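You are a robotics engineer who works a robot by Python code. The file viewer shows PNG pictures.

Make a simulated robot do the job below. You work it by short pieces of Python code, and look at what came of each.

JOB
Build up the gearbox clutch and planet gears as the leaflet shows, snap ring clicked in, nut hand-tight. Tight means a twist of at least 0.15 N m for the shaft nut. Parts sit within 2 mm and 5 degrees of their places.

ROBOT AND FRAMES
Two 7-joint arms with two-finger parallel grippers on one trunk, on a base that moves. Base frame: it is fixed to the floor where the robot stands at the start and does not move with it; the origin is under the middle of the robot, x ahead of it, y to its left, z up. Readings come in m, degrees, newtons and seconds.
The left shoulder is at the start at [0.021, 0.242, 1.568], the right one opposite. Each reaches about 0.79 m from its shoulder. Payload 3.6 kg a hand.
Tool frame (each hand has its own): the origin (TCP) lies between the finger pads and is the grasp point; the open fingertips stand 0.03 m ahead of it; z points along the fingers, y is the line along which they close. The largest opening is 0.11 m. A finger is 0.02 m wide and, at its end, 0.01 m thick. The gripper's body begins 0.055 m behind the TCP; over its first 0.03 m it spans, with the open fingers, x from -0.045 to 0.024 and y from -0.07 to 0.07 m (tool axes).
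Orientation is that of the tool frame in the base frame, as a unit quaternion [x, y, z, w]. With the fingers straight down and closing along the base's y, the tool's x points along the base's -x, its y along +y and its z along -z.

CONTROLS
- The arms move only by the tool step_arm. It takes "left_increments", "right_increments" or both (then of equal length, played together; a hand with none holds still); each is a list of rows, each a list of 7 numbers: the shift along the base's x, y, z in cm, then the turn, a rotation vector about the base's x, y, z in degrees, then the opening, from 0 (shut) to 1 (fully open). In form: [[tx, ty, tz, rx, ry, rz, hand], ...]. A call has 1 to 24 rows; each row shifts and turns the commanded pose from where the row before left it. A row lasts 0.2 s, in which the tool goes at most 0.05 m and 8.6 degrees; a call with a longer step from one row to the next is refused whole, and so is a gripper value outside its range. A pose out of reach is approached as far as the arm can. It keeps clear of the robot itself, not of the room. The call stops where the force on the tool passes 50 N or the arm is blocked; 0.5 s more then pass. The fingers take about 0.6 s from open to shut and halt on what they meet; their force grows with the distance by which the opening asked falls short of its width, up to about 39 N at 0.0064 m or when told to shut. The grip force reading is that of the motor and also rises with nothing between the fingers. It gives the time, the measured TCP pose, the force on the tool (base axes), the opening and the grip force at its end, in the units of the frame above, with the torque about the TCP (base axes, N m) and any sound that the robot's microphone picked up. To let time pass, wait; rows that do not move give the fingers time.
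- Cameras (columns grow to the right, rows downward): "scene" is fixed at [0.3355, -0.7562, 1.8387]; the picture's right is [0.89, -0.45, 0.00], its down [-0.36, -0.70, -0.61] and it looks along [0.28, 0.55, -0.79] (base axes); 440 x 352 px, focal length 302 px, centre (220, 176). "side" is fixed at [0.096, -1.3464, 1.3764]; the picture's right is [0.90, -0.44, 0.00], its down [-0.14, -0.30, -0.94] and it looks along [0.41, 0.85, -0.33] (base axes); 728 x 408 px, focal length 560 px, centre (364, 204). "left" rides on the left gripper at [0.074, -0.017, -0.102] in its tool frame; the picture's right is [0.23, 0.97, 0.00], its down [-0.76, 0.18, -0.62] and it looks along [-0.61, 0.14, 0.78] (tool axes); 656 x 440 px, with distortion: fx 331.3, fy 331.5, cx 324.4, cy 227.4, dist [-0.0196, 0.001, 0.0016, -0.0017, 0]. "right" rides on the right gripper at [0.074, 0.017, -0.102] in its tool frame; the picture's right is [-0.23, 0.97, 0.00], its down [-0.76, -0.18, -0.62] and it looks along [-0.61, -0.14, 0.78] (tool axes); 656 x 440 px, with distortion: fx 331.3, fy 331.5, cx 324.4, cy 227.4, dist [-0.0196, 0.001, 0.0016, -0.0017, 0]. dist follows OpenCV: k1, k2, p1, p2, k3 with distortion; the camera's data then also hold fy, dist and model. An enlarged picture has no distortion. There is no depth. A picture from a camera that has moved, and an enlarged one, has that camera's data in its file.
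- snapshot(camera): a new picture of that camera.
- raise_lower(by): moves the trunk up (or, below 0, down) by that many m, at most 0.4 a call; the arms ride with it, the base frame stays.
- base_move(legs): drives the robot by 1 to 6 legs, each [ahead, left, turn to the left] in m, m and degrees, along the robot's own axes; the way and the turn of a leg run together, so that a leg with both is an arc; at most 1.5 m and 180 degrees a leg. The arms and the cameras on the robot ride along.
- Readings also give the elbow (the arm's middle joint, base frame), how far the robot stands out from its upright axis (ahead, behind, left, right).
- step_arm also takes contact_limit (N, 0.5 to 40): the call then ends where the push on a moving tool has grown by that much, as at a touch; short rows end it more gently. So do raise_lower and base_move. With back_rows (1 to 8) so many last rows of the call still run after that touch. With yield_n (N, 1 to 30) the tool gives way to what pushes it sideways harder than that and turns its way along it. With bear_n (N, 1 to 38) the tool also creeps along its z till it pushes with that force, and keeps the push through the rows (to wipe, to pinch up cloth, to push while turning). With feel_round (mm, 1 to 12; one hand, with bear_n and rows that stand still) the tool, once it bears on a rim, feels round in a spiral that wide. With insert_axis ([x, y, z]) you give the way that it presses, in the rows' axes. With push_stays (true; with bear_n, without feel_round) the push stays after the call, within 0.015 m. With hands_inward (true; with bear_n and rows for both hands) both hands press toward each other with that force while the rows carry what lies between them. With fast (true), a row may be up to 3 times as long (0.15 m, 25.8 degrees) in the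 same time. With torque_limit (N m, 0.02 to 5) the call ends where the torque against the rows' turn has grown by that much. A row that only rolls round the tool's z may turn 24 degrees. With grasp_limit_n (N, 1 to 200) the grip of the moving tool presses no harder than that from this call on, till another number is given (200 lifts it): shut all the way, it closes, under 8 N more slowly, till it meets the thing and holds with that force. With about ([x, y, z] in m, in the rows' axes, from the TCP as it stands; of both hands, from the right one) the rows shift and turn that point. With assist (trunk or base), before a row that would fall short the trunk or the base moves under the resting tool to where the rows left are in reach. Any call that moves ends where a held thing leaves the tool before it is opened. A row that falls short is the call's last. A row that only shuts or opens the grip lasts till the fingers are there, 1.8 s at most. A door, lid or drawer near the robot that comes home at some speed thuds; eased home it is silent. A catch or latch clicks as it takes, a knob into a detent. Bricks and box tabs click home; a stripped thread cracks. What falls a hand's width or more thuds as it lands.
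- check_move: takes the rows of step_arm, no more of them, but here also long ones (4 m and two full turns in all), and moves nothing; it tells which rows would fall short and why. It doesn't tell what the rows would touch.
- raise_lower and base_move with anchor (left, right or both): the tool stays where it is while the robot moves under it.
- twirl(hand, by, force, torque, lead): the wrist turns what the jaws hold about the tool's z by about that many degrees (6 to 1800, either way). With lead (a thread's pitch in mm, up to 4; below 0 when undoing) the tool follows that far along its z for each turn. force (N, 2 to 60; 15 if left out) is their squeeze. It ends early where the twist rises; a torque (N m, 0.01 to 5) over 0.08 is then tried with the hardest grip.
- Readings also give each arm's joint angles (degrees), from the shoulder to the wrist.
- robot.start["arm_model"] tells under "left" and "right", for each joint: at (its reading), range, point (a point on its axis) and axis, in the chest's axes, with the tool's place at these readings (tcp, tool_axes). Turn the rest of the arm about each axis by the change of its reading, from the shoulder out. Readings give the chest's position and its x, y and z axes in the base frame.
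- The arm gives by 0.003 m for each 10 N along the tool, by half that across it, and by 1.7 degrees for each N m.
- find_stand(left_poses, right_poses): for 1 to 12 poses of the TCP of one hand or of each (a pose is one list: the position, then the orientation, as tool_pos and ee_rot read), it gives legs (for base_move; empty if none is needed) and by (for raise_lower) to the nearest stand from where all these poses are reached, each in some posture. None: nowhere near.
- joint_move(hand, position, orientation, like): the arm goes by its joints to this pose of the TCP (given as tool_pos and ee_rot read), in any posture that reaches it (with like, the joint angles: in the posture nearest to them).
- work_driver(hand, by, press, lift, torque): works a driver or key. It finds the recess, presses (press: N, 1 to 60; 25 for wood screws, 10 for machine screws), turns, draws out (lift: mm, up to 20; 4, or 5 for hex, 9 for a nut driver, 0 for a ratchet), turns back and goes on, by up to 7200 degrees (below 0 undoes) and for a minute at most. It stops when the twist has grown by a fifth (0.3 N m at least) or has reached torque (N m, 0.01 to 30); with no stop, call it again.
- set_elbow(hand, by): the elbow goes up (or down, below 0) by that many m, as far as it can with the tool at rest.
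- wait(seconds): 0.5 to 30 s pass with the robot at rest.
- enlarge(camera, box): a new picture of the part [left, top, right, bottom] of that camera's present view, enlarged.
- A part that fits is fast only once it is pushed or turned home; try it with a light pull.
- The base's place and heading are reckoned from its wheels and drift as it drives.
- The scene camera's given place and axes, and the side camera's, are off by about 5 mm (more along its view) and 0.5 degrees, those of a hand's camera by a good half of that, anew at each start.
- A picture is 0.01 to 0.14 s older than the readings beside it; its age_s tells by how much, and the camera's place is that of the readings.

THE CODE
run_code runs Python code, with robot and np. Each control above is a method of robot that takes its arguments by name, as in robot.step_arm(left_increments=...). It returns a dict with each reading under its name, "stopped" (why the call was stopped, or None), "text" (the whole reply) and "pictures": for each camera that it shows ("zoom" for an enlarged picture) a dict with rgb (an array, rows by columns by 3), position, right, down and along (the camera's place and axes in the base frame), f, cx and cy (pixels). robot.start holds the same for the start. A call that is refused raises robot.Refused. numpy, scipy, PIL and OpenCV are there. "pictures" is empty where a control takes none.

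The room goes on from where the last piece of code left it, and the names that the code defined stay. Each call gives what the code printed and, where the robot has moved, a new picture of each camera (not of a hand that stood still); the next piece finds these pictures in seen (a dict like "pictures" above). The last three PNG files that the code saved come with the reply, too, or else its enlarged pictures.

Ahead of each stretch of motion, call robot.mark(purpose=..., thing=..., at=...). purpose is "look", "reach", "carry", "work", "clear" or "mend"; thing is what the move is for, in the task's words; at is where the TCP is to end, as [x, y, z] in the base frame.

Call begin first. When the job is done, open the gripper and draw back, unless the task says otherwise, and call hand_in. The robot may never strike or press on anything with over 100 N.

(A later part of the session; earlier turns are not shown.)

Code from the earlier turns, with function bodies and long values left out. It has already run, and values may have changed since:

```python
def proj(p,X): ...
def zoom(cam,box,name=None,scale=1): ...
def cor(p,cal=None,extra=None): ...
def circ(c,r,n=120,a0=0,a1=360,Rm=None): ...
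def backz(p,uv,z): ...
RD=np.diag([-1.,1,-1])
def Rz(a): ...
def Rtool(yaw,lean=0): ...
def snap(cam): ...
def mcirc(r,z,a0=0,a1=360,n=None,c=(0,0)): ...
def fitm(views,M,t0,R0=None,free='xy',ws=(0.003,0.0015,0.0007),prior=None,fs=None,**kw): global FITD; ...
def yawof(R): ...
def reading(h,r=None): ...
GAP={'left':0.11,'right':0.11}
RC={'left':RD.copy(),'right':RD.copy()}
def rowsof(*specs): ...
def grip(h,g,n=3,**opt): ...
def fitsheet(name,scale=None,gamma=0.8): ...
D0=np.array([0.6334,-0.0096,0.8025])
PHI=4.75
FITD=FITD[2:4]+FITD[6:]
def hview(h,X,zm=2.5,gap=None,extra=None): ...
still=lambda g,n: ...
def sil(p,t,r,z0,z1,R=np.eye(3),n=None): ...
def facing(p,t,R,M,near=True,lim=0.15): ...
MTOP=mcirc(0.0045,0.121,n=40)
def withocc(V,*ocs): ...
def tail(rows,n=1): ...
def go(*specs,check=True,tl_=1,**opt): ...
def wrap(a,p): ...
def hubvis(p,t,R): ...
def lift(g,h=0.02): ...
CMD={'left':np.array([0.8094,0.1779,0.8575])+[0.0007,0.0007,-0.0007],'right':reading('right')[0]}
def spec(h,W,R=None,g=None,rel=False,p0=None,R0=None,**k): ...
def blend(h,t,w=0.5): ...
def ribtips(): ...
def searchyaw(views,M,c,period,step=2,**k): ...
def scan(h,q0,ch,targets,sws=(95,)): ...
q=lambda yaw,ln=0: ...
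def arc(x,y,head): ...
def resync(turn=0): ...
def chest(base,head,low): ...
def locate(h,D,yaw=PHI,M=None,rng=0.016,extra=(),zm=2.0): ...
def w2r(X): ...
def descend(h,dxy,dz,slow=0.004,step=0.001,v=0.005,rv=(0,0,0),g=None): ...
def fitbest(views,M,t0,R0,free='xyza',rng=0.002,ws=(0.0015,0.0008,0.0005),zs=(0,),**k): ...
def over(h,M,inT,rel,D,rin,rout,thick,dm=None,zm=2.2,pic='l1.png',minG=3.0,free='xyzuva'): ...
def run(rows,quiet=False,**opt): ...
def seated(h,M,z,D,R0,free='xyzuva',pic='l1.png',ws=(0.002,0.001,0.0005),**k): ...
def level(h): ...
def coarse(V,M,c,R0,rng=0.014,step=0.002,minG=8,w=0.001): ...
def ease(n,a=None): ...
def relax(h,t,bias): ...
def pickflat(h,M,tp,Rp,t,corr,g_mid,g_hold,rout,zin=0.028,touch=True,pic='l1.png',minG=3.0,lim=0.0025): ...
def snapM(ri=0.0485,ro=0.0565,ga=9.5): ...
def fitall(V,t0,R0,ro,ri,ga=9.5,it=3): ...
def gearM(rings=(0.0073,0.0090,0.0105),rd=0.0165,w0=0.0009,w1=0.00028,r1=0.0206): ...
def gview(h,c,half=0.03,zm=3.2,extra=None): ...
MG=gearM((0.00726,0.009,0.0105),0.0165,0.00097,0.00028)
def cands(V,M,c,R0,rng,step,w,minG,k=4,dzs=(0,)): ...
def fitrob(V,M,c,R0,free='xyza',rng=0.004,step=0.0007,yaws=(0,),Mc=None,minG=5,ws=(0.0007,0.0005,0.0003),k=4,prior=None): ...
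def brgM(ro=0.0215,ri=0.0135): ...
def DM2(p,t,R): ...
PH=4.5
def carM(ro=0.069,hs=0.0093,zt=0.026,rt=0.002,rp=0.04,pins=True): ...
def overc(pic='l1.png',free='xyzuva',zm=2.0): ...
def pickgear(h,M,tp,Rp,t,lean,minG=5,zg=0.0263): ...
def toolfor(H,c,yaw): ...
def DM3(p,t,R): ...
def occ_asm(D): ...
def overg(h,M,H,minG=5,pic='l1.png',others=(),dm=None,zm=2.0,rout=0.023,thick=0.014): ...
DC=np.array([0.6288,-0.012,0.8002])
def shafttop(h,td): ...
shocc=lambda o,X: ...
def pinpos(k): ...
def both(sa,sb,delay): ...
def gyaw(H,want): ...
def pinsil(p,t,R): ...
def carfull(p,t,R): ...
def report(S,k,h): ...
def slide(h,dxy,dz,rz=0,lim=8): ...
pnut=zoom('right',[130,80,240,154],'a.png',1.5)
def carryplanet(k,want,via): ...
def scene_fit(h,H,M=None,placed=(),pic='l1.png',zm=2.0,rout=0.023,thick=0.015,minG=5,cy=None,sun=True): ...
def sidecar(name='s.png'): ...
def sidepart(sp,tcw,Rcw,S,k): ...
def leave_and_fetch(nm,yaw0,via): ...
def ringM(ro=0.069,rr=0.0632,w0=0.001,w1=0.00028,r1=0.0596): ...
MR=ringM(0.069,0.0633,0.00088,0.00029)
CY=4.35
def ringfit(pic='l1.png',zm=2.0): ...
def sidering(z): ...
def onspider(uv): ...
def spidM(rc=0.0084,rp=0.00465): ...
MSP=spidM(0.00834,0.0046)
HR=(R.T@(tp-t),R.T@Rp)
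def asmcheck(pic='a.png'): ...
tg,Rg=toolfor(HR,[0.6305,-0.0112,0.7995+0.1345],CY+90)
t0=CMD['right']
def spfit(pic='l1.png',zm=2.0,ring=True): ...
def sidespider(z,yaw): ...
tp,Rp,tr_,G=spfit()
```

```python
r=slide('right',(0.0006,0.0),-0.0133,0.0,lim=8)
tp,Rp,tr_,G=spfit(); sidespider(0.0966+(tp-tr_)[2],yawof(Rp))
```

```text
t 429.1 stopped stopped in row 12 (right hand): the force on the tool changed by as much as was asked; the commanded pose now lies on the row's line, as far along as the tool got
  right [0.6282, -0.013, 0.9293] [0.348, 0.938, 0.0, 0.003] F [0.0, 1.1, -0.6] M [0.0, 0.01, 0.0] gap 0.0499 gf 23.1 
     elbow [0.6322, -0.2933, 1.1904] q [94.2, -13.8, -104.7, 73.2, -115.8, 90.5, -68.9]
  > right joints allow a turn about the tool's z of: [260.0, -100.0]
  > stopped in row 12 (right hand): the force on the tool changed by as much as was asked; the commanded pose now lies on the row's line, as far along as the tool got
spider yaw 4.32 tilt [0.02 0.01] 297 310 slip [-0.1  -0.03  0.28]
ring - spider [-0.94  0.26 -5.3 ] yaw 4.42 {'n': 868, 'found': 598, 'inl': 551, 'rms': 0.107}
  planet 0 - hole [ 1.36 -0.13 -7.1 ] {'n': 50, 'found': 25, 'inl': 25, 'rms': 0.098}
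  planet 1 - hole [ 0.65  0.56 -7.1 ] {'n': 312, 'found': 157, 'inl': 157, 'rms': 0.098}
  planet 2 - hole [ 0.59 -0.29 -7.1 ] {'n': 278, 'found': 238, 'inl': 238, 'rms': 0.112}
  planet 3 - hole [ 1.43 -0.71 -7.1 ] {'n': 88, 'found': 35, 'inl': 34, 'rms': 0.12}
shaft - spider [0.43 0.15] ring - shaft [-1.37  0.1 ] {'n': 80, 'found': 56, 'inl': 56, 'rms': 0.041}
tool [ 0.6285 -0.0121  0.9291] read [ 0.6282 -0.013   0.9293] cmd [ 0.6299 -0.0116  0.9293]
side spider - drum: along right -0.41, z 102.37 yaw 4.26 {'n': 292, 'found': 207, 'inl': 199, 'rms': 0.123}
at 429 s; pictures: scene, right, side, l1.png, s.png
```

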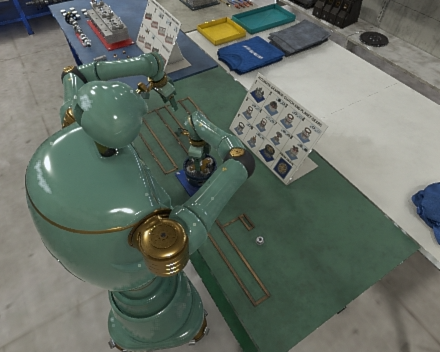

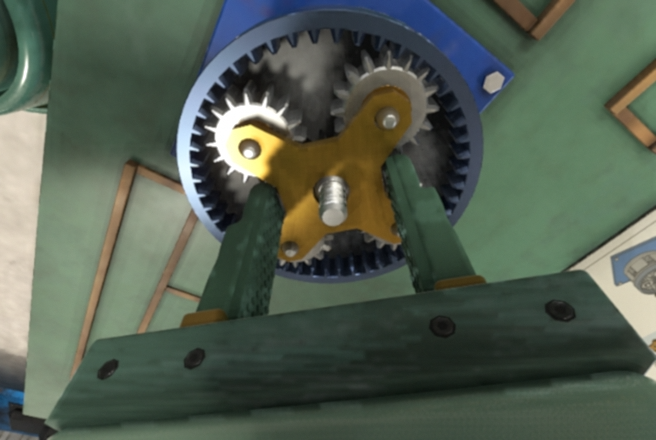

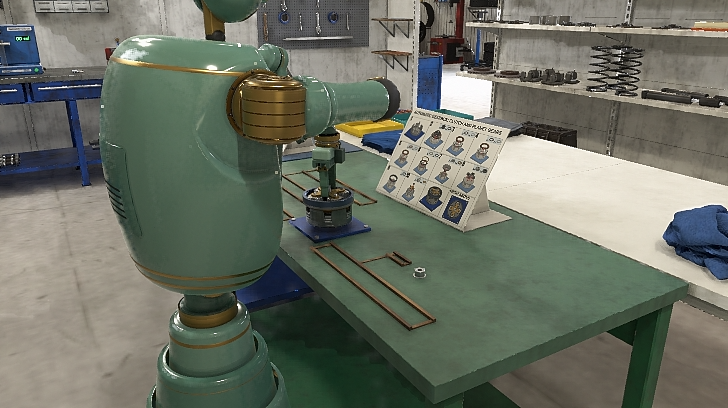

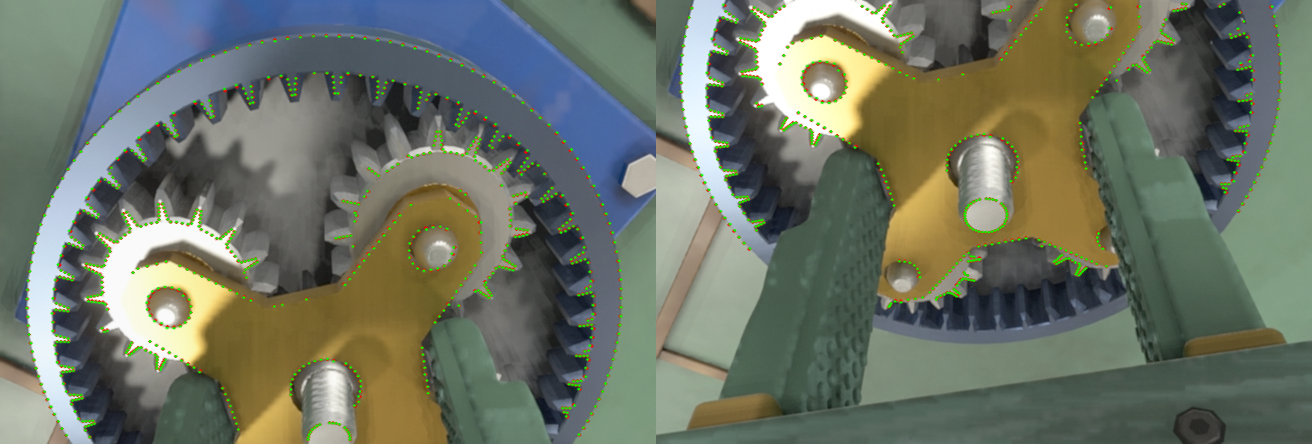

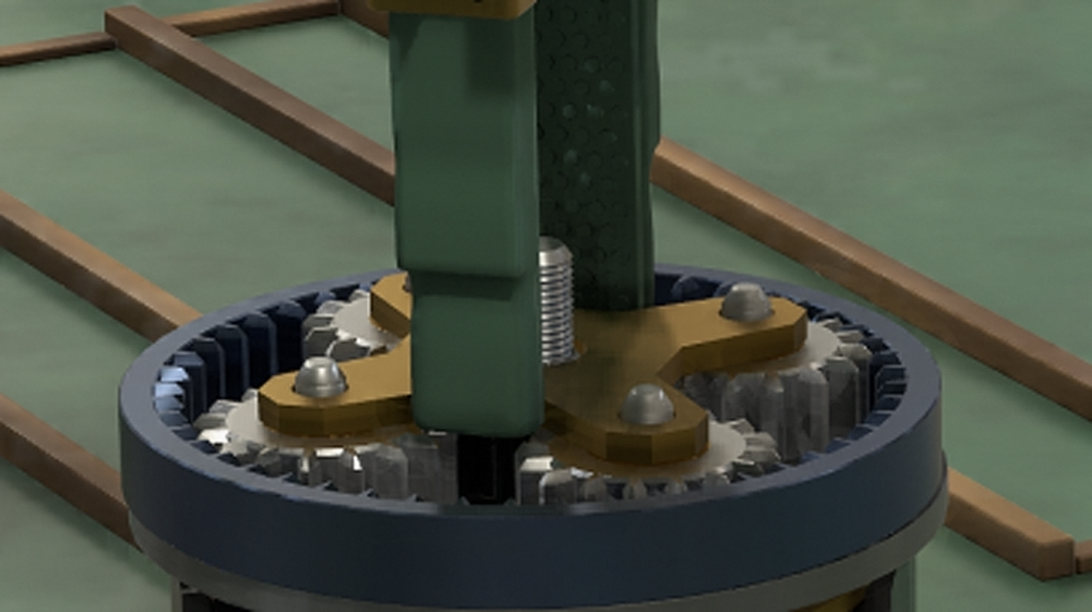

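```python
robot.mark(purpose='work',thing='ring gear',at=[0.630,-0.0116,0.921])
rows=[[0,0,0.05,0,0,0,0.062/0.11],[-0.03,0,0,0,0,0,0.080/0.11],[-0.03,0.01,0,0,0,0,0.092/0.11]]+still(0.092,1)
r=run({'right_increments':rows})
def ringshaft(pic=None):
    V,t,R=hview('right',circ(DC+[0,0,0.096],0.072),2.0); F=[]
    tr_,Rr_,info=fitrob(V,MR,np.r_[t[:2],DC[2]+0.0966],Rz(PH-0.2),Mc=MR[:192:2],rng=0.003,step=0.001,ws=(0.001,0.0007,0.0004),minG=3,k=3); F.append(list(FITD))
    t2,R2,i2=fitrob(V,MTOP,tr_+[0.0007,0,-0.0966],np.eye(3),Mc=MTOP,free='xy',rng=0.002,ws=(0.0008,0.0005),k=3); F.append(list(FITD))
    t3,R3,i3=fitrob(withocc(V,occ_asm(DC)),MSP,t2+[0,0,0.1022],Rz(CY),free='xyzuva',rng=0.001,ws=(0.0008,0.0005),k=2); F.append(list(FITD))
    print('ring - shaft',((tr_-t2)*1000).round(2),'yaw %.2f'%yawof(Rr_),info['inl'],i2['inl'],'| spider - shaft',((t3-t2)*1000).round(2),'yaw %.2f'%yawof(R3),np.degrees(R3[:2,2]).round(2),i3['inl'],'| ring - tool',((tr_-t-R@[0,0,0.02])*1000).round(2))
    globals()['FITD']=[(F[0][i][0],np.vstack([f[i][1] for f in F]),np.vstack([f[i][2] for f in F])) for i in range(len(F[0]))]
    if pic: fitsheet(pic,gamma=0.7)
    return tr_,t2,t,R
tr_,t2,t,R=ringshaft('l1.png')
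```

```text
t 431.3 stopped None
  right [0.6271, -0.0134, 0.9307] [0.348, 0.938, -0.001, 0.003] F [-0.5, 1.0, 0.1] M [0.04, -0.01, -0.01] gap 0.0917 gf 0.0 
     elbow [0.6317, -0.2909, 1.1873] q [94.3, -13.6, -104.6, 73.7, -115.7, 90.6, -68.7]
  > right joints allow a turn about the tool's z of: [260.0, -100.0]
ring - shaft [-1.39  0.09 96.6 ] yaw 4.52 478 56 | spider - shaft [ -0.5   -0.05 101.85] yaw 4.41 [ 0.16 -0.2 ] 357 | ring - tool [  0.45   0.8  -13.25]
at 431 s; pictures: scene, right, side, l1.png
```

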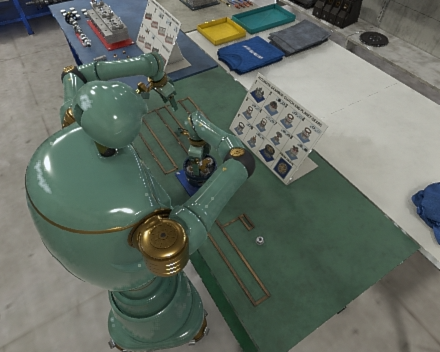

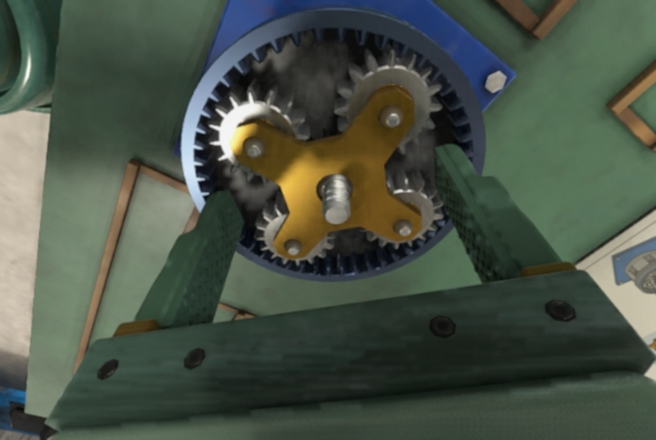

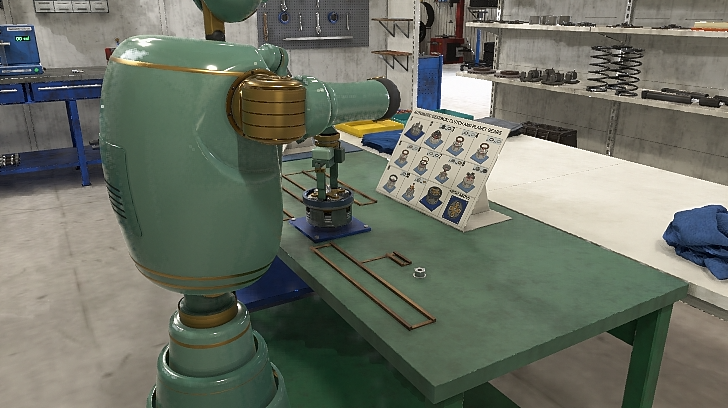

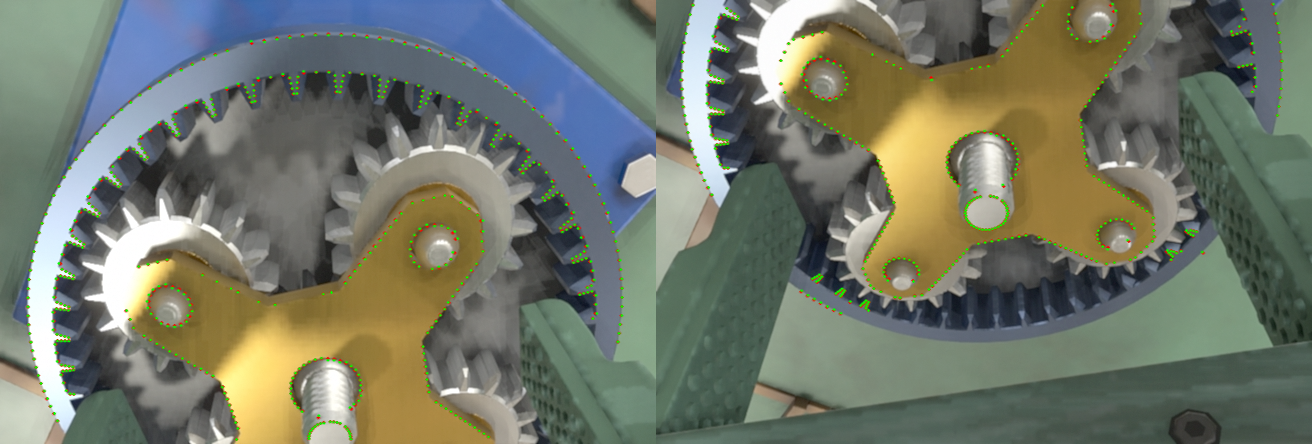

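```python
import inspect
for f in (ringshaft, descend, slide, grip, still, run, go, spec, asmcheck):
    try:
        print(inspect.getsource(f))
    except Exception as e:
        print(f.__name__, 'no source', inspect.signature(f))
print(CMD, GAP)
print(reading('right'))
```

```text
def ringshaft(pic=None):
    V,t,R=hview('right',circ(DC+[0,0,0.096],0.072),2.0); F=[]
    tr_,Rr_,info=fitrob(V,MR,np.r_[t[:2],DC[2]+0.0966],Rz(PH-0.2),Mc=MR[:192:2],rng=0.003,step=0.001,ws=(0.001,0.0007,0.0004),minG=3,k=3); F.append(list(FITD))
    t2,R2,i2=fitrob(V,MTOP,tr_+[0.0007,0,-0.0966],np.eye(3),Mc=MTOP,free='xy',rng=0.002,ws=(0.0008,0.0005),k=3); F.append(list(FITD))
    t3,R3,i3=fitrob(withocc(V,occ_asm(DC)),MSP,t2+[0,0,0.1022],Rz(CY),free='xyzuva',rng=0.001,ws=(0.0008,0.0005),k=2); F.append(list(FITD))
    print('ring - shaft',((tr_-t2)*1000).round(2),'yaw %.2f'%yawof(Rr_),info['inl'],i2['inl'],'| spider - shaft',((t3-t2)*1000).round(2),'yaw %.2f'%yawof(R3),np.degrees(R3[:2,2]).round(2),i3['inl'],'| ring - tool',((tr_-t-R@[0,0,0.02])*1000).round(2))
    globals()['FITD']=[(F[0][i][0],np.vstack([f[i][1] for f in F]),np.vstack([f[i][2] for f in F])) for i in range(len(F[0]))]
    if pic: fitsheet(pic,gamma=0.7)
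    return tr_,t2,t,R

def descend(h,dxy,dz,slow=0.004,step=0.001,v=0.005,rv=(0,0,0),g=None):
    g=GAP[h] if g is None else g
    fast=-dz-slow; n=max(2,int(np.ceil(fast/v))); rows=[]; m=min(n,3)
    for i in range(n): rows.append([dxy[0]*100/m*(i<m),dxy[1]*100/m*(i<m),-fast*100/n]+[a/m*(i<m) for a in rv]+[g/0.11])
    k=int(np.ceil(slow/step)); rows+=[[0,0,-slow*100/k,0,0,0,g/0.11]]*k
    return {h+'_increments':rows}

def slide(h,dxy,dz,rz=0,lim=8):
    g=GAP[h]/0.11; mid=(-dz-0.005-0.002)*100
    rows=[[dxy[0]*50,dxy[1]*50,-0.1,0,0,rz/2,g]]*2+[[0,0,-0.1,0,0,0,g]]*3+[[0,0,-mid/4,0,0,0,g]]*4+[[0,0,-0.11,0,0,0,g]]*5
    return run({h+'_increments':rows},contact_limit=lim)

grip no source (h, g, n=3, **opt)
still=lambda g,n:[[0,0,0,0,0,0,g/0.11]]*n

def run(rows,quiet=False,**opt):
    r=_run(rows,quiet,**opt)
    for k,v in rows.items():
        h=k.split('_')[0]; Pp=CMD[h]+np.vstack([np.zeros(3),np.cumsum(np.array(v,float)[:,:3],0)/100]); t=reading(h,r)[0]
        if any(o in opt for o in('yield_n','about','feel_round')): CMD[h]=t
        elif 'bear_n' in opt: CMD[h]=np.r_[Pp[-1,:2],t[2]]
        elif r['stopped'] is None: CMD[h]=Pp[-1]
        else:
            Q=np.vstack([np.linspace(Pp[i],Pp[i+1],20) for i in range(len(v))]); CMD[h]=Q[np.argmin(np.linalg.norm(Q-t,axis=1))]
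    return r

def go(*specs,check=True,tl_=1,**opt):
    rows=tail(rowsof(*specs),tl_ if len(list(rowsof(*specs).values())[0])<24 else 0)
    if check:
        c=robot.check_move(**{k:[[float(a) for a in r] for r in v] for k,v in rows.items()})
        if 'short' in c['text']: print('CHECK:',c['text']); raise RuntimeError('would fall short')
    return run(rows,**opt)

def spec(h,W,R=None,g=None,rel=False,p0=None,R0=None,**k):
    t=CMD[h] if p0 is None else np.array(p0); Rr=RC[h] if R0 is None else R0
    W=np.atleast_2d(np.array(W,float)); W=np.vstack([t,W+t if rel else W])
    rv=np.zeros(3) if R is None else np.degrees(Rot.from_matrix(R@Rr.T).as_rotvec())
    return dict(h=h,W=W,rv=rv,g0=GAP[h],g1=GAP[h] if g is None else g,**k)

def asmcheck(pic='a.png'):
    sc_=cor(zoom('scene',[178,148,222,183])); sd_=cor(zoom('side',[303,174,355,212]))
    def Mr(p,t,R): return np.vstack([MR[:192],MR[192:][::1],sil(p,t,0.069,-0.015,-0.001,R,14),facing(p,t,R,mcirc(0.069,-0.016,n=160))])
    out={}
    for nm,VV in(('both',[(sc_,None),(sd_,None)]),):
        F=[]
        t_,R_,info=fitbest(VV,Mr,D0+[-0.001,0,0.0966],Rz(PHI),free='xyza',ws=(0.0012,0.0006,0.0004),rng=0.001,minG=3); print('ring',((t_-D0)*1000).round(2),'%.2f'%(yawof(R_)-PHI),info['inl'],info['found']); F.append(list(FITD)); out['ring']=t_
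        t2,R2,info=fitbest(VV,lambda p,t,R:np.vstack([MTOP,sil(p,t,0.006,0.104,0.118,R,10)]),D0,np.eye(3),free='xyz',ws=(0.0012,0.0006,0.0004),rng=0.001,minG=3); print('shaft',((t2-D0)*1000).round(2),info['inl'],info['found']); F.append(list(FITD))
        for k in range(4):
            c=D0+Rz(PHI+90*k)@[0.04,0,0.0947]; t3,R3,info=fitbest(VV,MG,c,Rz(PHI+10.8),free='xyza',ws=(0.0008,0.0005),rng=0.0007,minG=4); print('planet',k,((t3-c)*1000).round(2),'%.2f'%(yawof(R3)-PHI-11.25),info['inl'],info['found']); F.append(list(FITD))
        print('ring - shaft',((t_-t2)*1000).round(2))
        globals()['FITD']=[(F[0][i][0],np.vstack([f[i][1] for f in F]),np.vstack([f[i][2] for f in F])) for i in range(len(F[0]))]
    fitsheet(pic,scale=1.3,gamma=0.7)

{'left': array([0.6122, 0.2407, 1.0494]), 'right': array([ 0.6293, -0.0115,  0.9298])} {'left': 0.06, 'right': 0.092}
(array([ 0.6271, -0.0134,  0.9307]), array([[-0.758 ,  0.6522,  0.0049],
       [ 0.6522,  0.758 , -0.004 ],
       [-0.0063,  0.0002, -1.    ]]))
at 431 s; pictures: none, as the robot has not moved
```

```python
tr_,ts_,t_,R_=ringshaft('a.png')
p=robot.snapshot(camera='right')['pictures']['right']
from PIL import Image
Image.fromarray(p['rgb']).save('b.png')
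zoom('side',[290,150,370,215],'c.png')
print(tr_,ts_,t_)
```

```text
ring - shaft [-1.38  0.1  96.6 ] yaw 4.52 479 56 | spider - shaft [ -0.49  -0.05 101.85] yaw 4.39 [ 0.16 -0.18] 355 | ring - tool [  0.45   0.8  -13.26]
[ 0.628  -0.0119  0.897 ] [ 0.6294 -0.012   0.8004] [ 0.6275 -0.0126  0.9302]
at 431 s; pictures: a.png, b.png, c.png
```

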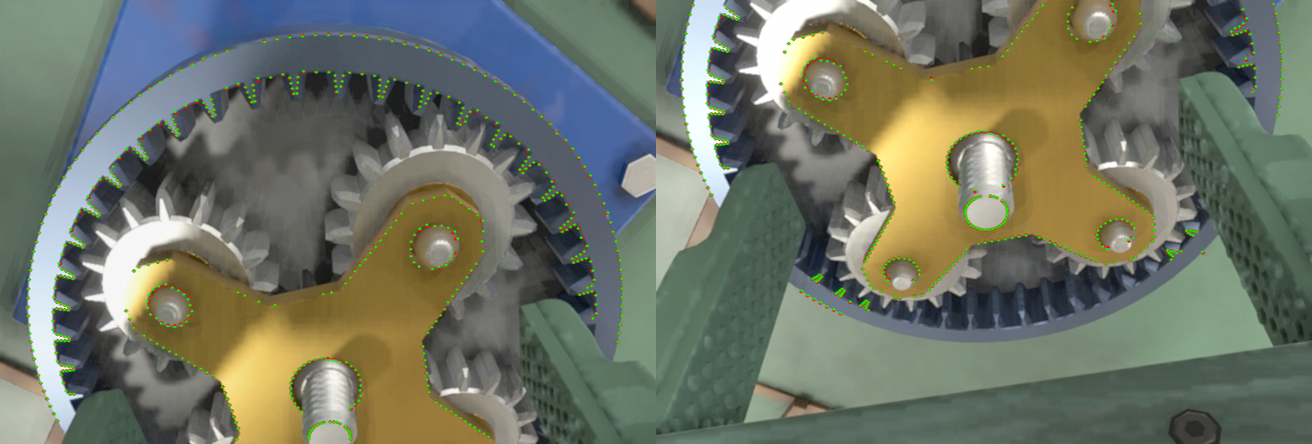

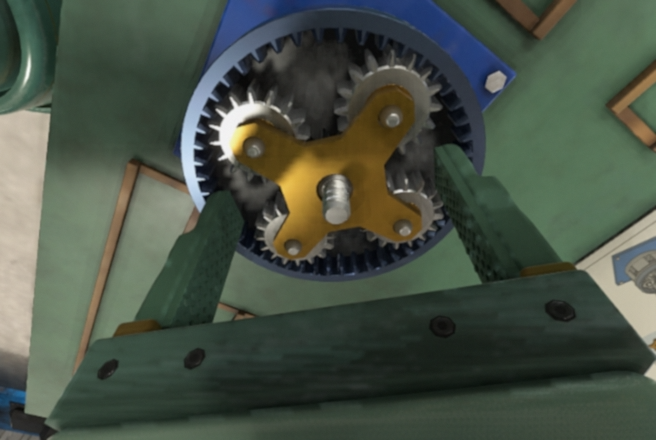

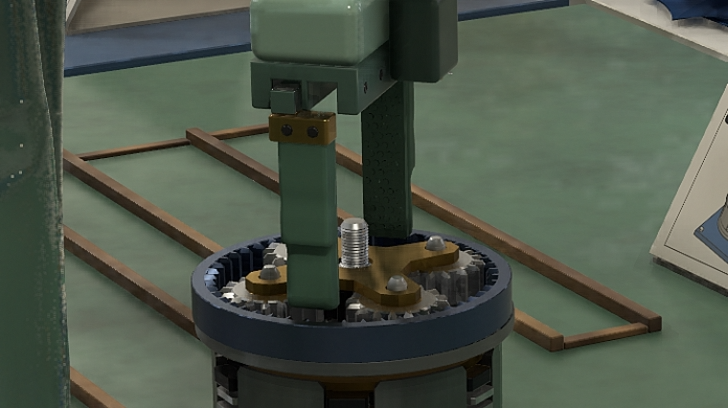

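```python
robot.mark(purpose='work',thing='ring gear',at=[0.629,-0.012,0.9195])
r=run(descend('right',(0.0004,0.0007),-0.011,slow=0.004,step=0.002,v=0.004),contact_limit=6)
tr_,ts_,t_,R_=ringshaft('a.png'); print(t_)
```

```text
t 432.4 stopped None
  right [0.6274, -0.0135, 0.9179] [0.348, 0.938, -0.001, 0.003] F [-0.3, -0.6, 0.0] M [0.03, -0.01, 0.01] gap 0.0917 gf 0.0 
     elbow [0.6283, -0.2906, 1.1835] q [93.0, -14.0, -105.4, 72.6, -116.1, 89.6, -68.7]
  > right joints allow a turn about the tool's z of: [260.0, -100.0]
ring - shaft [-1.33  0.04 96.6 ] yaw 4.37 324 75 | spider - shaft [ -0.24  -0.35 101.55] yaw 4.21 [ 0.17 -0.13] 231 | ring - tool [-0.14  0.48 -1.37]
[ 0.6267 -0.0129  0.9171]
at 432 s; pictures: scene, right, side, a.png
```

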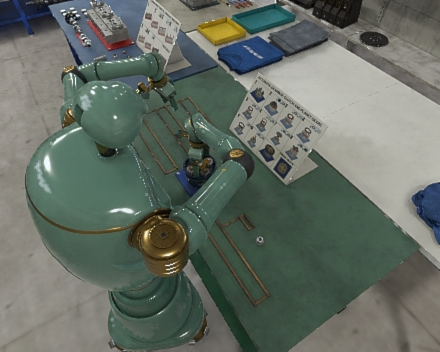

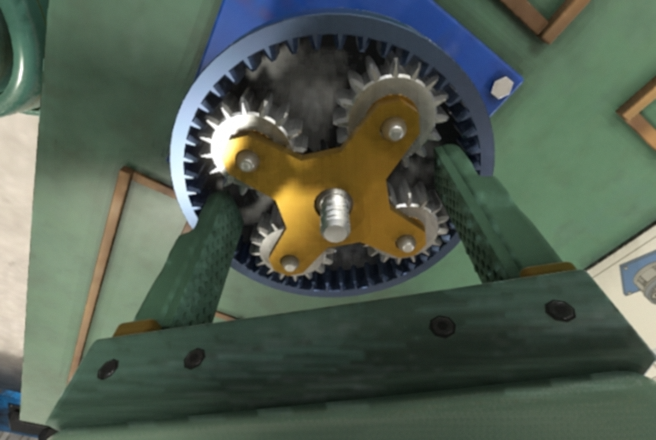

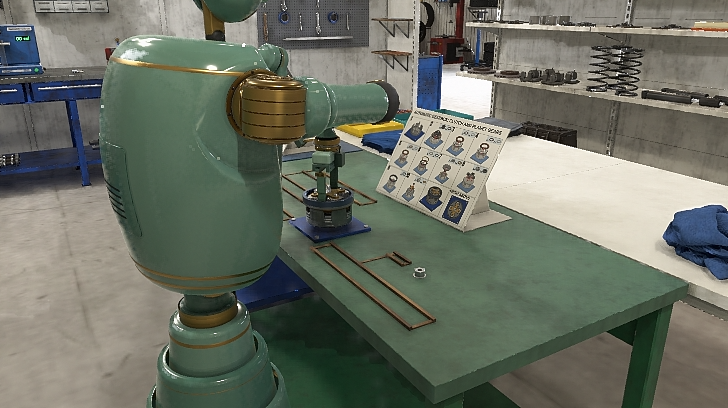

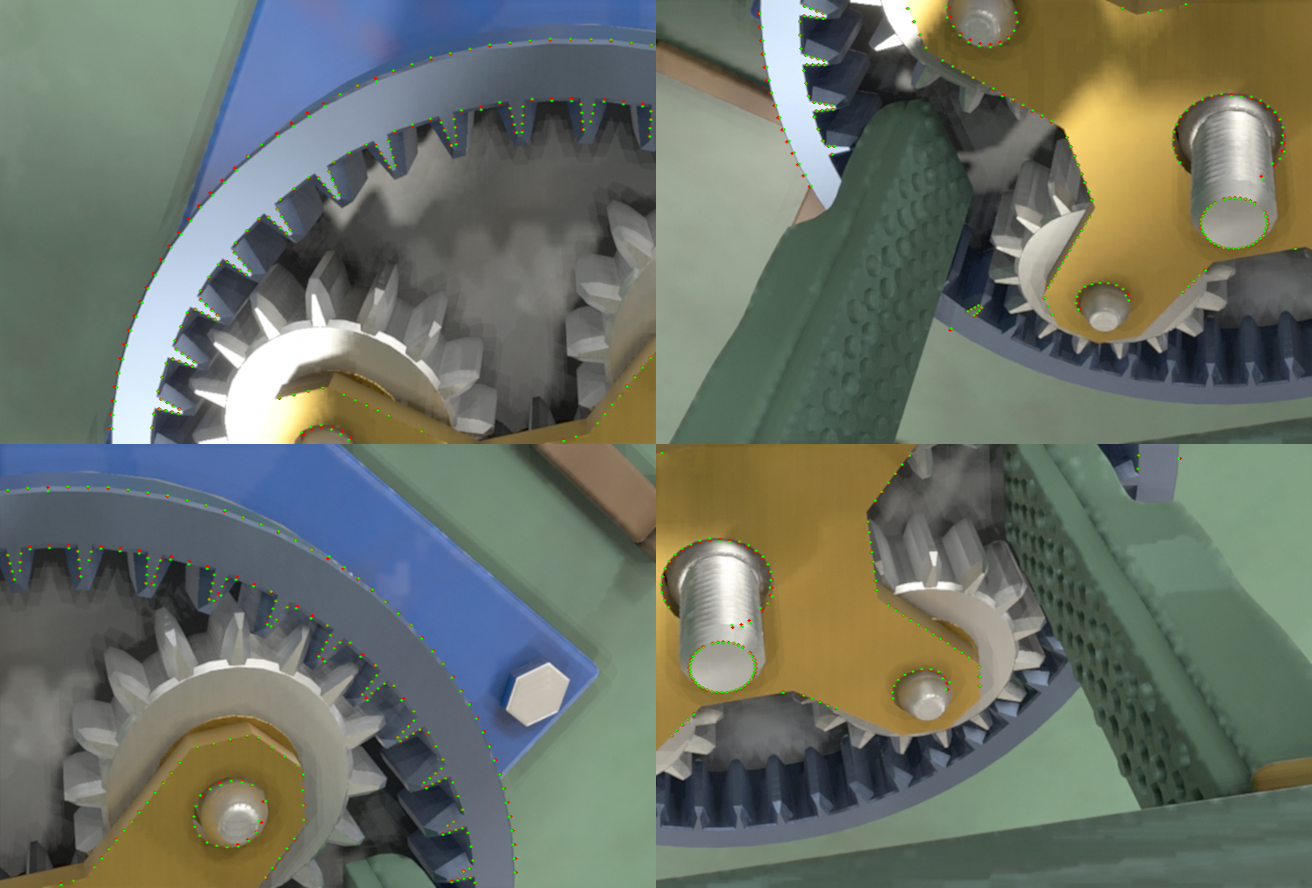

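```python
g=0.102
rows=still(g,3)+[[0.06,0.015,0,0,0,0,g/0.11]]*2+still(g,2)
r=run({'right_increments':rows})
tr_,ts_,t_,R_=ringshaft('a.png'); print(t_)
```

```text
t 438.8 stopped None
  right [0.6285, -0.0133, 0.9176] [0.349, 0.937, -0.003, 0.004] F [-1.2, -0.9, 0.3] M [-0.32, 0.13, 0.0] gap 0.0965 gf 0.1 
     elbow [0.6309, -0.2919, 1.1841] q [93.1, -14.4, -105.6, 71.8, -115.9, 89.9, -69.2]
  > right joints allow a turn about the tool's z of: [260.0, -100.0]
ring - shaft [-0.24  0.01 96.6 ] yaw 3.82 312 72 | spider - shaft [ -0.18  -0.27 101.82] yaw 4.95 [ 0.1 -0.4] 248 | ring - tool [-0.06 -0.15 -1.52]
[ 0.6296 -0.0119  0.9178]
at 439 s; pictures: scene, right, side, a.png
```

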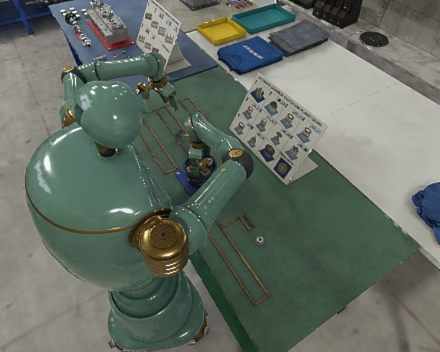

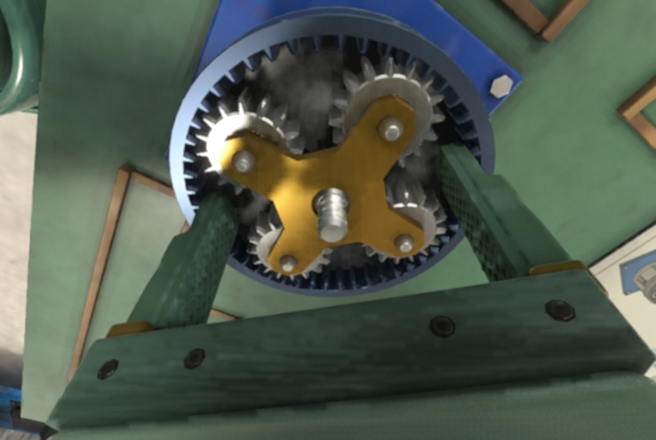

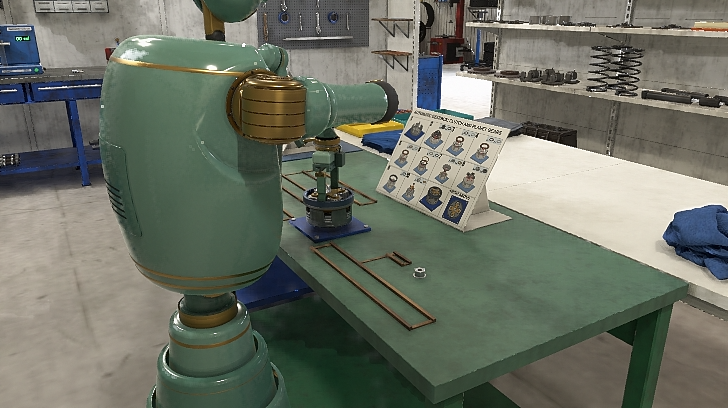

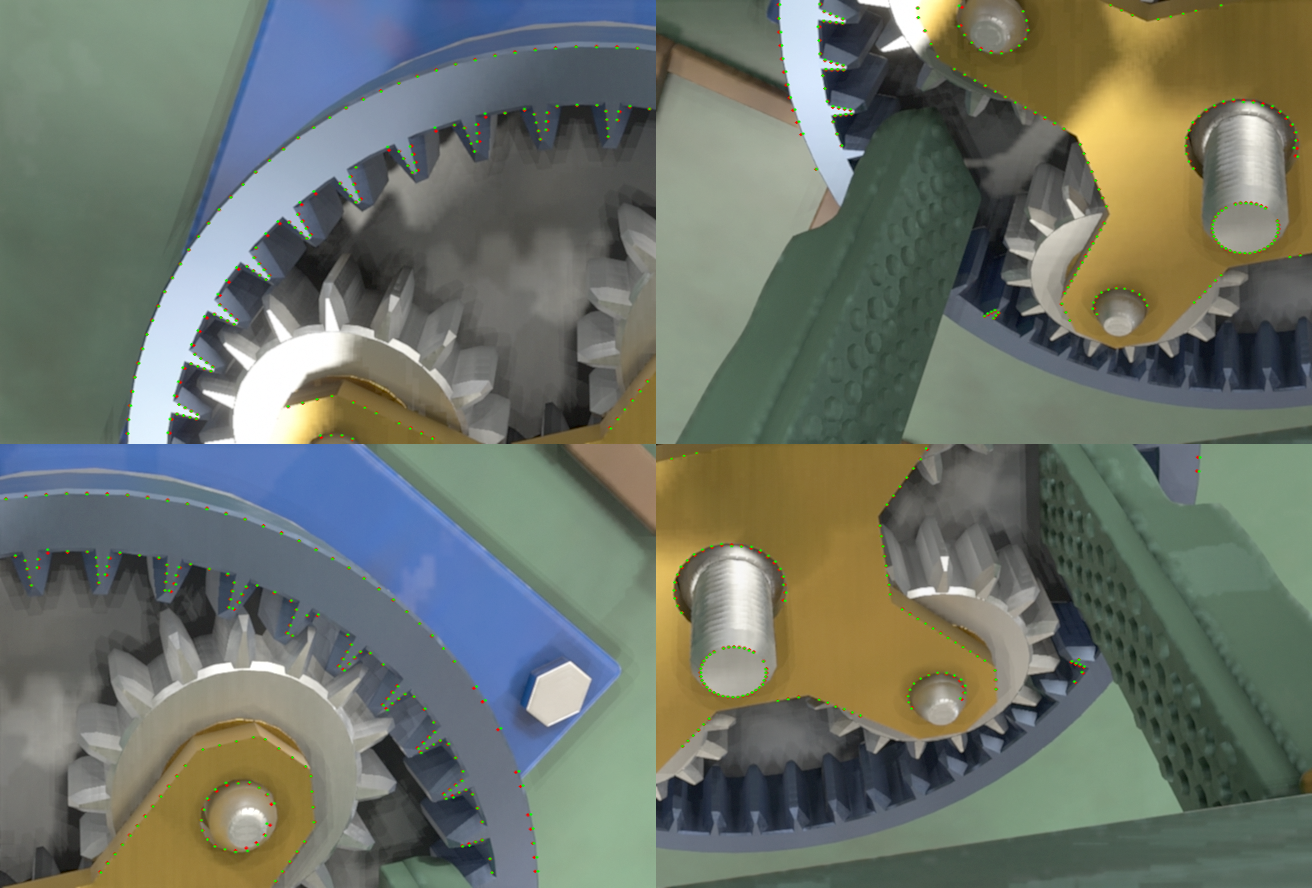

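```python
robot.mark(purpose='clear',thing='ring gear',at=[0.6285,-0.0133,0.965])
r=run({'right_increments':still(0.097,1)+still(0.091,3)})
tr_,ts_,t_,R_=ringshaft('a.png'); print(t_)
```

```text
t 440.0 stopped None
  right [0.6296, -0.0118, 0.9186] [0.348, 0.937, 0.002, 0.005] F [0.0, -0.1, 0.0] M [0.0, 0.02, -0.02] gap 0.0914 gf 0.1 
     elbow [0.6293, -0.2924, 1.1821] q [93.0, -14.0, -105.5, 72.4, -116.4, 89.3, -68.6]
  > right joints allow a turn about the tool's z of: [260.0, -100.0]
ring - shaft [-0.2   0.31 96.6 ] yaw 3.94 344 71 | spider - shaft [ -0.25  -0.04 102.04] yaw 4.99 [ 0.02 -0.  ] 253 | ring - tool [-0.68 -0.4  -1.76]
[ 0.6307 -0.0116  0.9186]
at 440 s; pictures: scene, right, side, a.png
```

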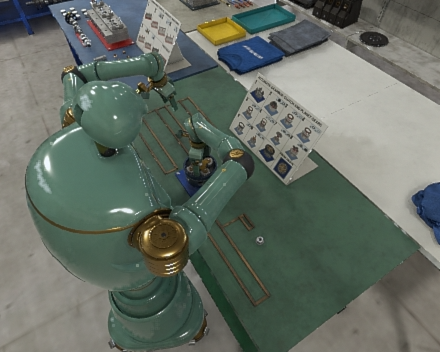

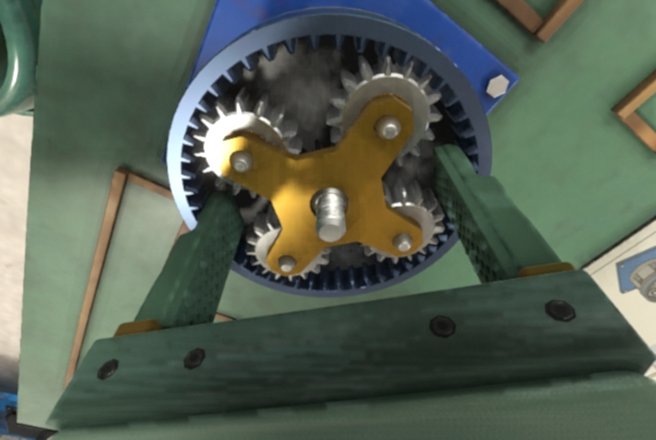

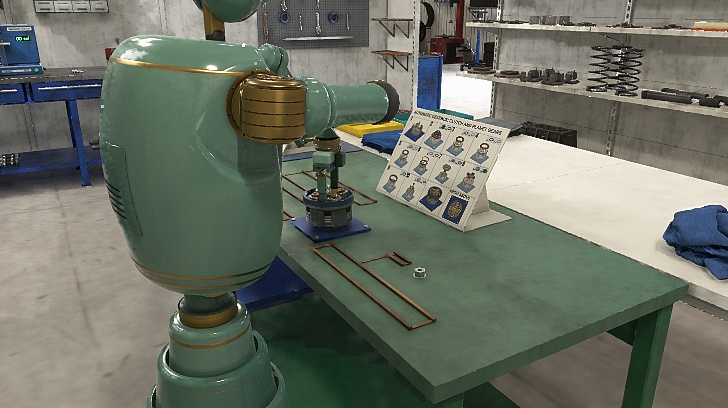

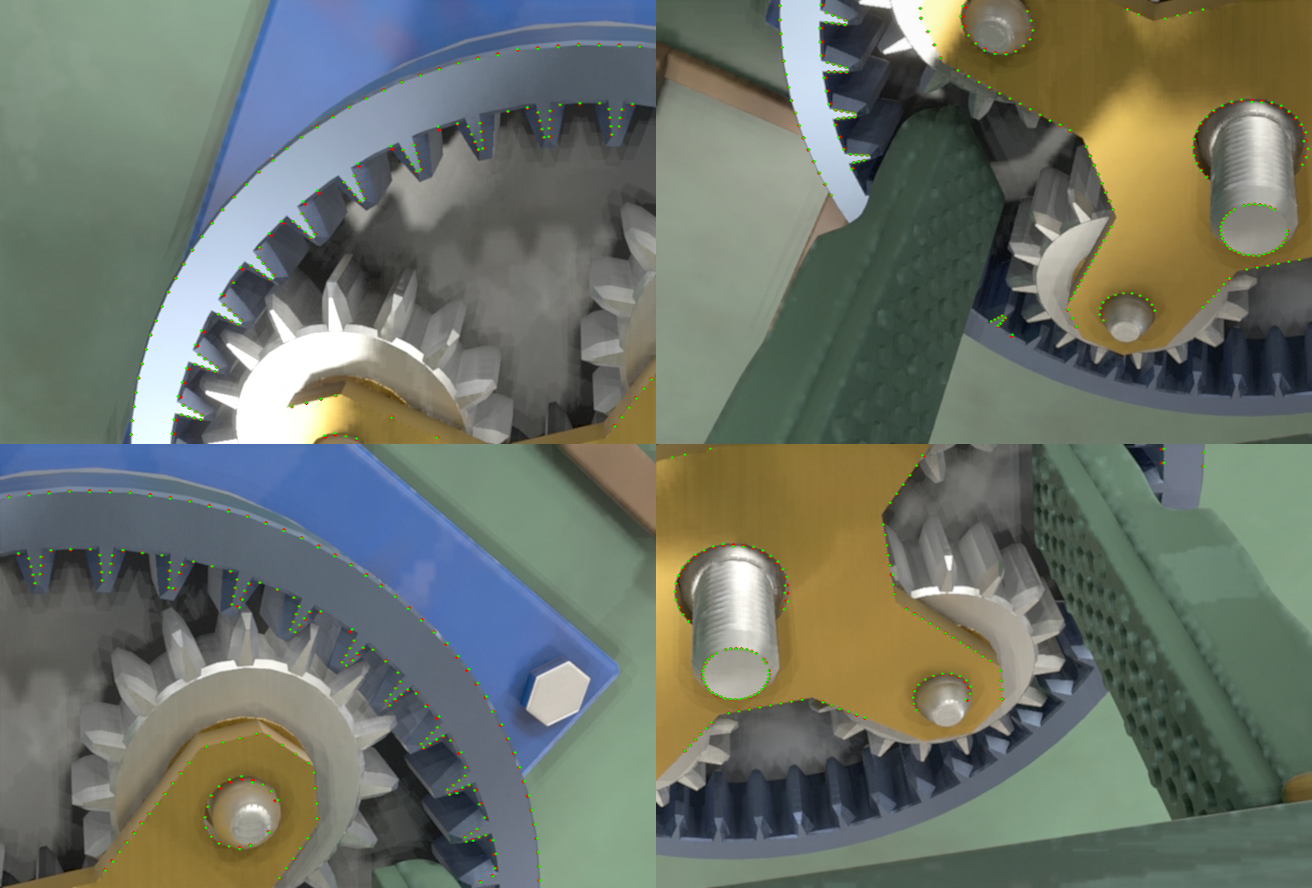

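```python
sn=cor(zoom('side',[404,262,434,284],'a.png'))
cn=cor(zoom('scene',[250,232,270,248],'b.png'))
Image.fromarray(pnut['rgb']).save('c.png')
print({k:(v if k!='rgb' else v.shape) for k,v in pnut.items()})
```

```text
{'position': array([ 0.7516, -0.3036,  0.9636]), 'right': array([ 0.9632,  0.2686, -0.0021]), 'down': array([ 0.2116, -0.7539,  0.6219]), 'along': array([ 0.1655, -0.5996, -0.783 ]), 'f': 1946.6, 'cx': 1152.0, 'cy': 875.8, 'age_s': 0.029, 'rgb': (444, 656, 3), 'cam': 'right'}
at 440 s; pictures: a.png, b.png, c.png
```

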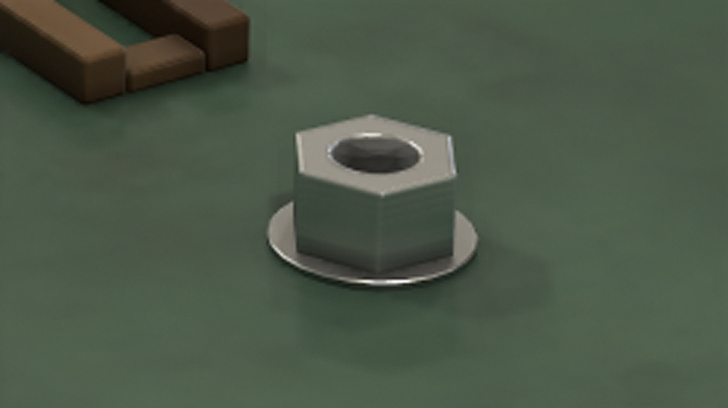

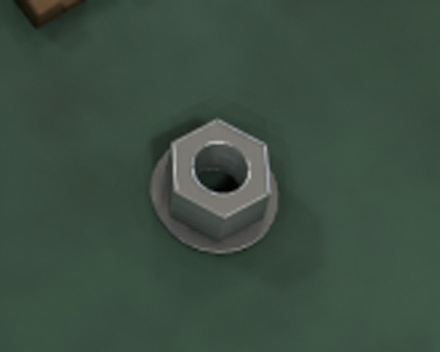

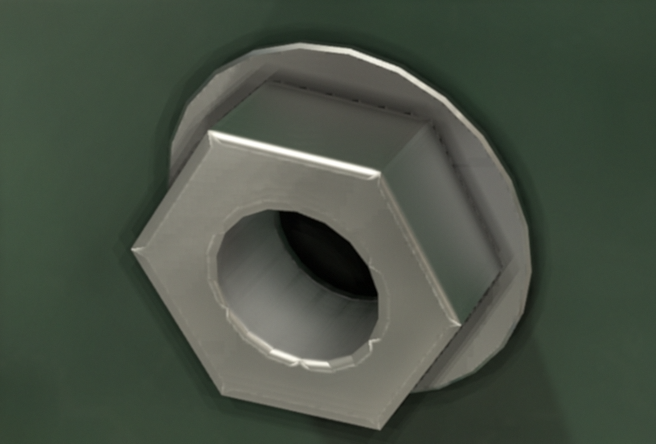

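```python
from scipy.optimize import least_squares
uvs=np.array([(209,130),(380,173),(462,324),(381,430),(220,396),(131,249)],float)
for z in (0.812,0.814,0.816):
    P=backz(pnut,uvs,z); c=P.mean(0); d=P-c
    print(z,c.round(4),(np.hypot(d[:,0],d[:,1])*1000).round(2),(np.degrees(np.arctan2(d[:,1],d[:,0]))%60).round(1))
# side
us=np.array([(295,134),(372,114),(451,136),(456,177),(381,196),(299,175)],float)
uc=np.array([(217,119),(267,144),(271,194),(224,219),(174,194),(171,144)],float)
def hexp(c,r,a,z): 
    an=np.radians(a+60*np.arange(6)); return np.c_[c[0]+r*np.cos(an),c[1]+r*np.sin(an),np.full(6,z)]
def res(x):
    P=hexp(x[:2],x[3],x[4],x[2]); out=[]
    for p,u in((sn,us),(cn,uc)):
        q=proj(p,P); i=np.argmin(np.linalg.norm(q[:,None]-u[None],axis=2),axis=0); out.append((q[i]-u).ravel())
    return np.concatenate(out)
best=min((least_squares(res,[0.706,-0.371,0.813,0.012,a],x_scale=[.001,.001,.001,.001,5]) for a in(0,15,30,45)),key=lambda s:s.cost)
print(best.x,best.cost,w2r(best.x[:3]),PH-PHI,D0,DC)
# height from side picture
xs=best.x
for dz in (0.010,0.011,0.012,0.013,0.014,0.015):
    print(dz,proj(sn,hexp(xs[:2],xs[3],xs[4],xs[2]-dz)).round(0).tolist())
```

```text
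0.812 [ 0.7015 -0.3801  0.812 ] [12.86 12.7  12.85 12.86 12.98 12.81] [1.1 1.6 1.9 1.9 1.3 1.4]
0.814 [ 0.7021 -0.3791  0.814 ] [12.69 12.54 12.68 12.69 12.81 12.64] [1.1 1.6 1.9 1.9 1.3 1.4]
0.816 [ 0.7028 -0.3781  0.816 ] [12.52 12.37 12.51 12.52 12.64 12.47] [1.1 1.6 1.9 1.9 1.3 1.4]
[ 0.7046 -0.3717  0.8156  0.0127 62.0625] 6.759824241251003 [ 0.6984 -0.3744  0.8133] -0.25 [ 0.6334 -0.0096  0.8025] [ 0.6288 -0.012   0.8002]
0.01 [[369.0, 179.0], [293.0, 198.0], [297.0, 238.0], [379.0, 260.0], [455.0, 241.0], [449.0, 200.0]]
0.011 [[369.0, 185.0], [293.0, 204.0], [297.0, 245.0], [378.0, 266.0], [455.0, 247.0], [449.0, 207.0]]
0.012 [[368.0, 192.0], [293.0, 210.0], [297.0, 251.0], [378.0, 273.0], [454.0, 254.0], [449.0, 213.0]]
0.013 [[368.0, 198.0], [293.0, 217.0], [297.0, 257.0], [378.0, 279.0], [454.0, 260.0], [449.0, 219.0]]
0.014 [[368.0, 204.0], [292.0, 223.0], [297.0, 264.0], [378.0, 286.0], [454.0, 266.0], [448.0, 226.0]]
0.015 [[368.0, 211.0], [292.0, 229.0], [296.0, 270.0], [378.0, 292.0], [454.0, 273.0], [448.0, 232.0]]
at 440 s; pictures: none, as the robot has not moved
```

```python
import re
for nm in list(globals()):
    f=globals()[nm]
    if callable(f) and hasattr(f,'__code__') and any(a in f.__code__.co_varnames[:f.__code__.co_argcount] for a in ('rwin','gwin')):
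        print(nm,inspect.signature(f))
print(RC['right'].round(3), yawof(RC['right']@RD.T), CMD)
c=np.array([0.6334,-0.0096,0.8025+0.112])
raw=cor(snap('side')); uv=proj(raw,c[None])[0]; print(uv)
zs=cor(zoom('side',[uv[0]-8,uv[1]-7,uv[0]+8,uv[1]+7],'a.png'))
V,t,R=gview('right',np.array([0.6298,-0.012,0.912]),zm=6)
Image.fromarray(V[0][0]['rgb']).save('b.png')
print(zs['rgb'].shape, proj(zs,np.array([c,c+[0,0,0.005]])))
```

```text
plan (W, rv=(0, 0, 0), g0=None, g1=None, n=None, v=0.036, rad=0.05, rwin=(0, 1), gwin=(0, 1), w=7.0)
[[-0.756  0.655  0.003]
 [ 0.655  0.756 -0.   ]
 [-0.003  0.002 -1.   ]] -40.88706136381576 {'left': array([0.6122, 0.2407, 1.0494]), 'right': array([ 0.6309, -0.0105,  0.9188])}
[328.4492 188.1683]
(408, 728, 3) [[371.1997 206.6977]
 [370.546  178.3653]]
at 440 s; pictures: a.png, b.png
```

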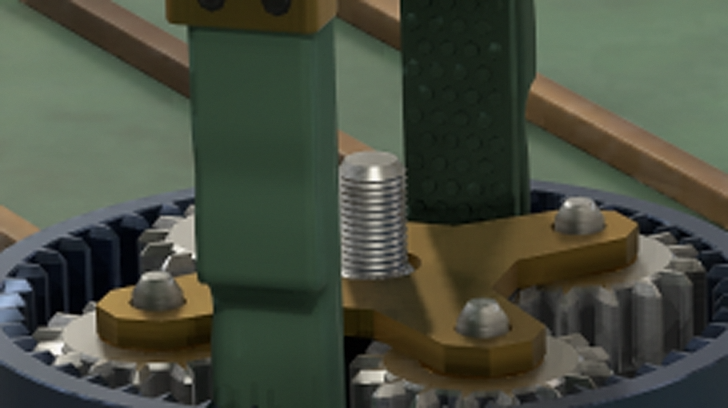

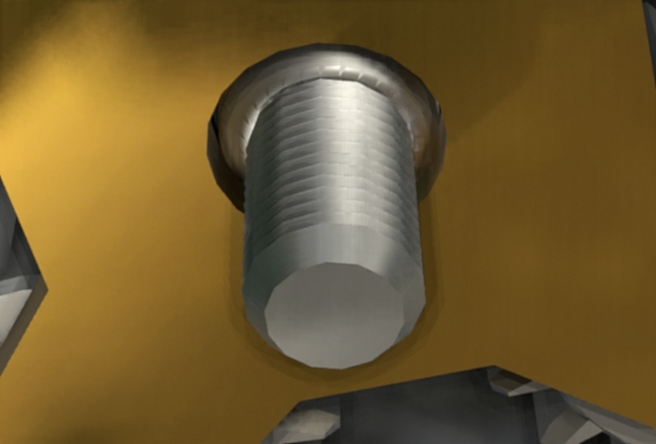

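```python
g_=zs['rgb'][178:272,365:382].astype(float).mean((1,2)); g_-=np.convolve(np.pad(g_,6,mode='edge'),np.ones(13)/13,'valid')
per=np.linspace(5,14,400); A=[abs((g_*np.exp(2j*np.pi*np.arange(len(g_))/p_)).sum()) for p_ in per]
print('ridge spacing mm',per[np.argmax(A)]/(28.33/5))
NUT=np.array([0.6995,-0.376,0.7995]); NY=-58.5
robot.mark(purpose='reach',thing='shaft nut',at=[NUT[0],NUT[1],0.831])
c0=CMD['right']
s=spec('right',[[c0[0],c0[1],0.975],[0.68,-0.28,0.965],[NUT[0],NUT[1],0.905],[NUT[0],NUT[1],0.865]],R=Rtool(NY),g=0.04,rad=0.025,rwin=(0.2,0.85),gwin=(0.25,0.8))
rows=rowsof(s); print(np.round(rows['right_increments'],2))
```

```text
ridge spacing mm 1.3004625931224107
[[ 0.    0.    0.77  0.    0.   -0.    0.83]
 [ 0.    0.    1.55  0.    0.   -0.    0.83]
 [ 0.06 -0.32  2.27  0.    0.   -0.    0.83]
 [ 0.49 -2.66  0.92  0.    0.   -0.    0.83]
 [ 0.57 -3.12 -0.12  0.    0.01 -0.83  0.83]
 [ 0.57 -3.12 -0.12  0.01  0.02 -1.83  0.76]
 [ 0.57 -3.12 -0.12  0.01  0.02 -1.83  0.71]
 [ 0.57 -3.12 -0.12  0.01  0.02 -1.83  0.66]
 [ 0.57 -3.12 -0.12  0.01  0.02 -1.83  0.62]
 [ 0.57 -3.12 -0.12  0.01  0.02 -1.83  0.57]
 [ 0.57 -3.12 -0.12  0.01  0.02 -1.83  0.52]
 [ 0.57 -3.01 -0.73  0.01  0.02 -1.83  0.48]
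 [ 0.54 -2.7  -1.57  0.01  0.02 -1.83  0.43]
 [ 0.54 -2.65 -1.66  0.01  0.02 -1.83  0.43]
 [ 0.49 -2.41 -1.75  0.    0.   -0.34  0.36]
 [ 0.19 -0.93 -2.07  0.    0.   -0.    0.36]
 [ 0.01 -0.05 -1.54  0.    0.   -0.    0.36]
 [ 0.    0.   -0.76  0.    0.   -0.    0.36]]
at 440 s; pictures: none, as the robot has not moved
```

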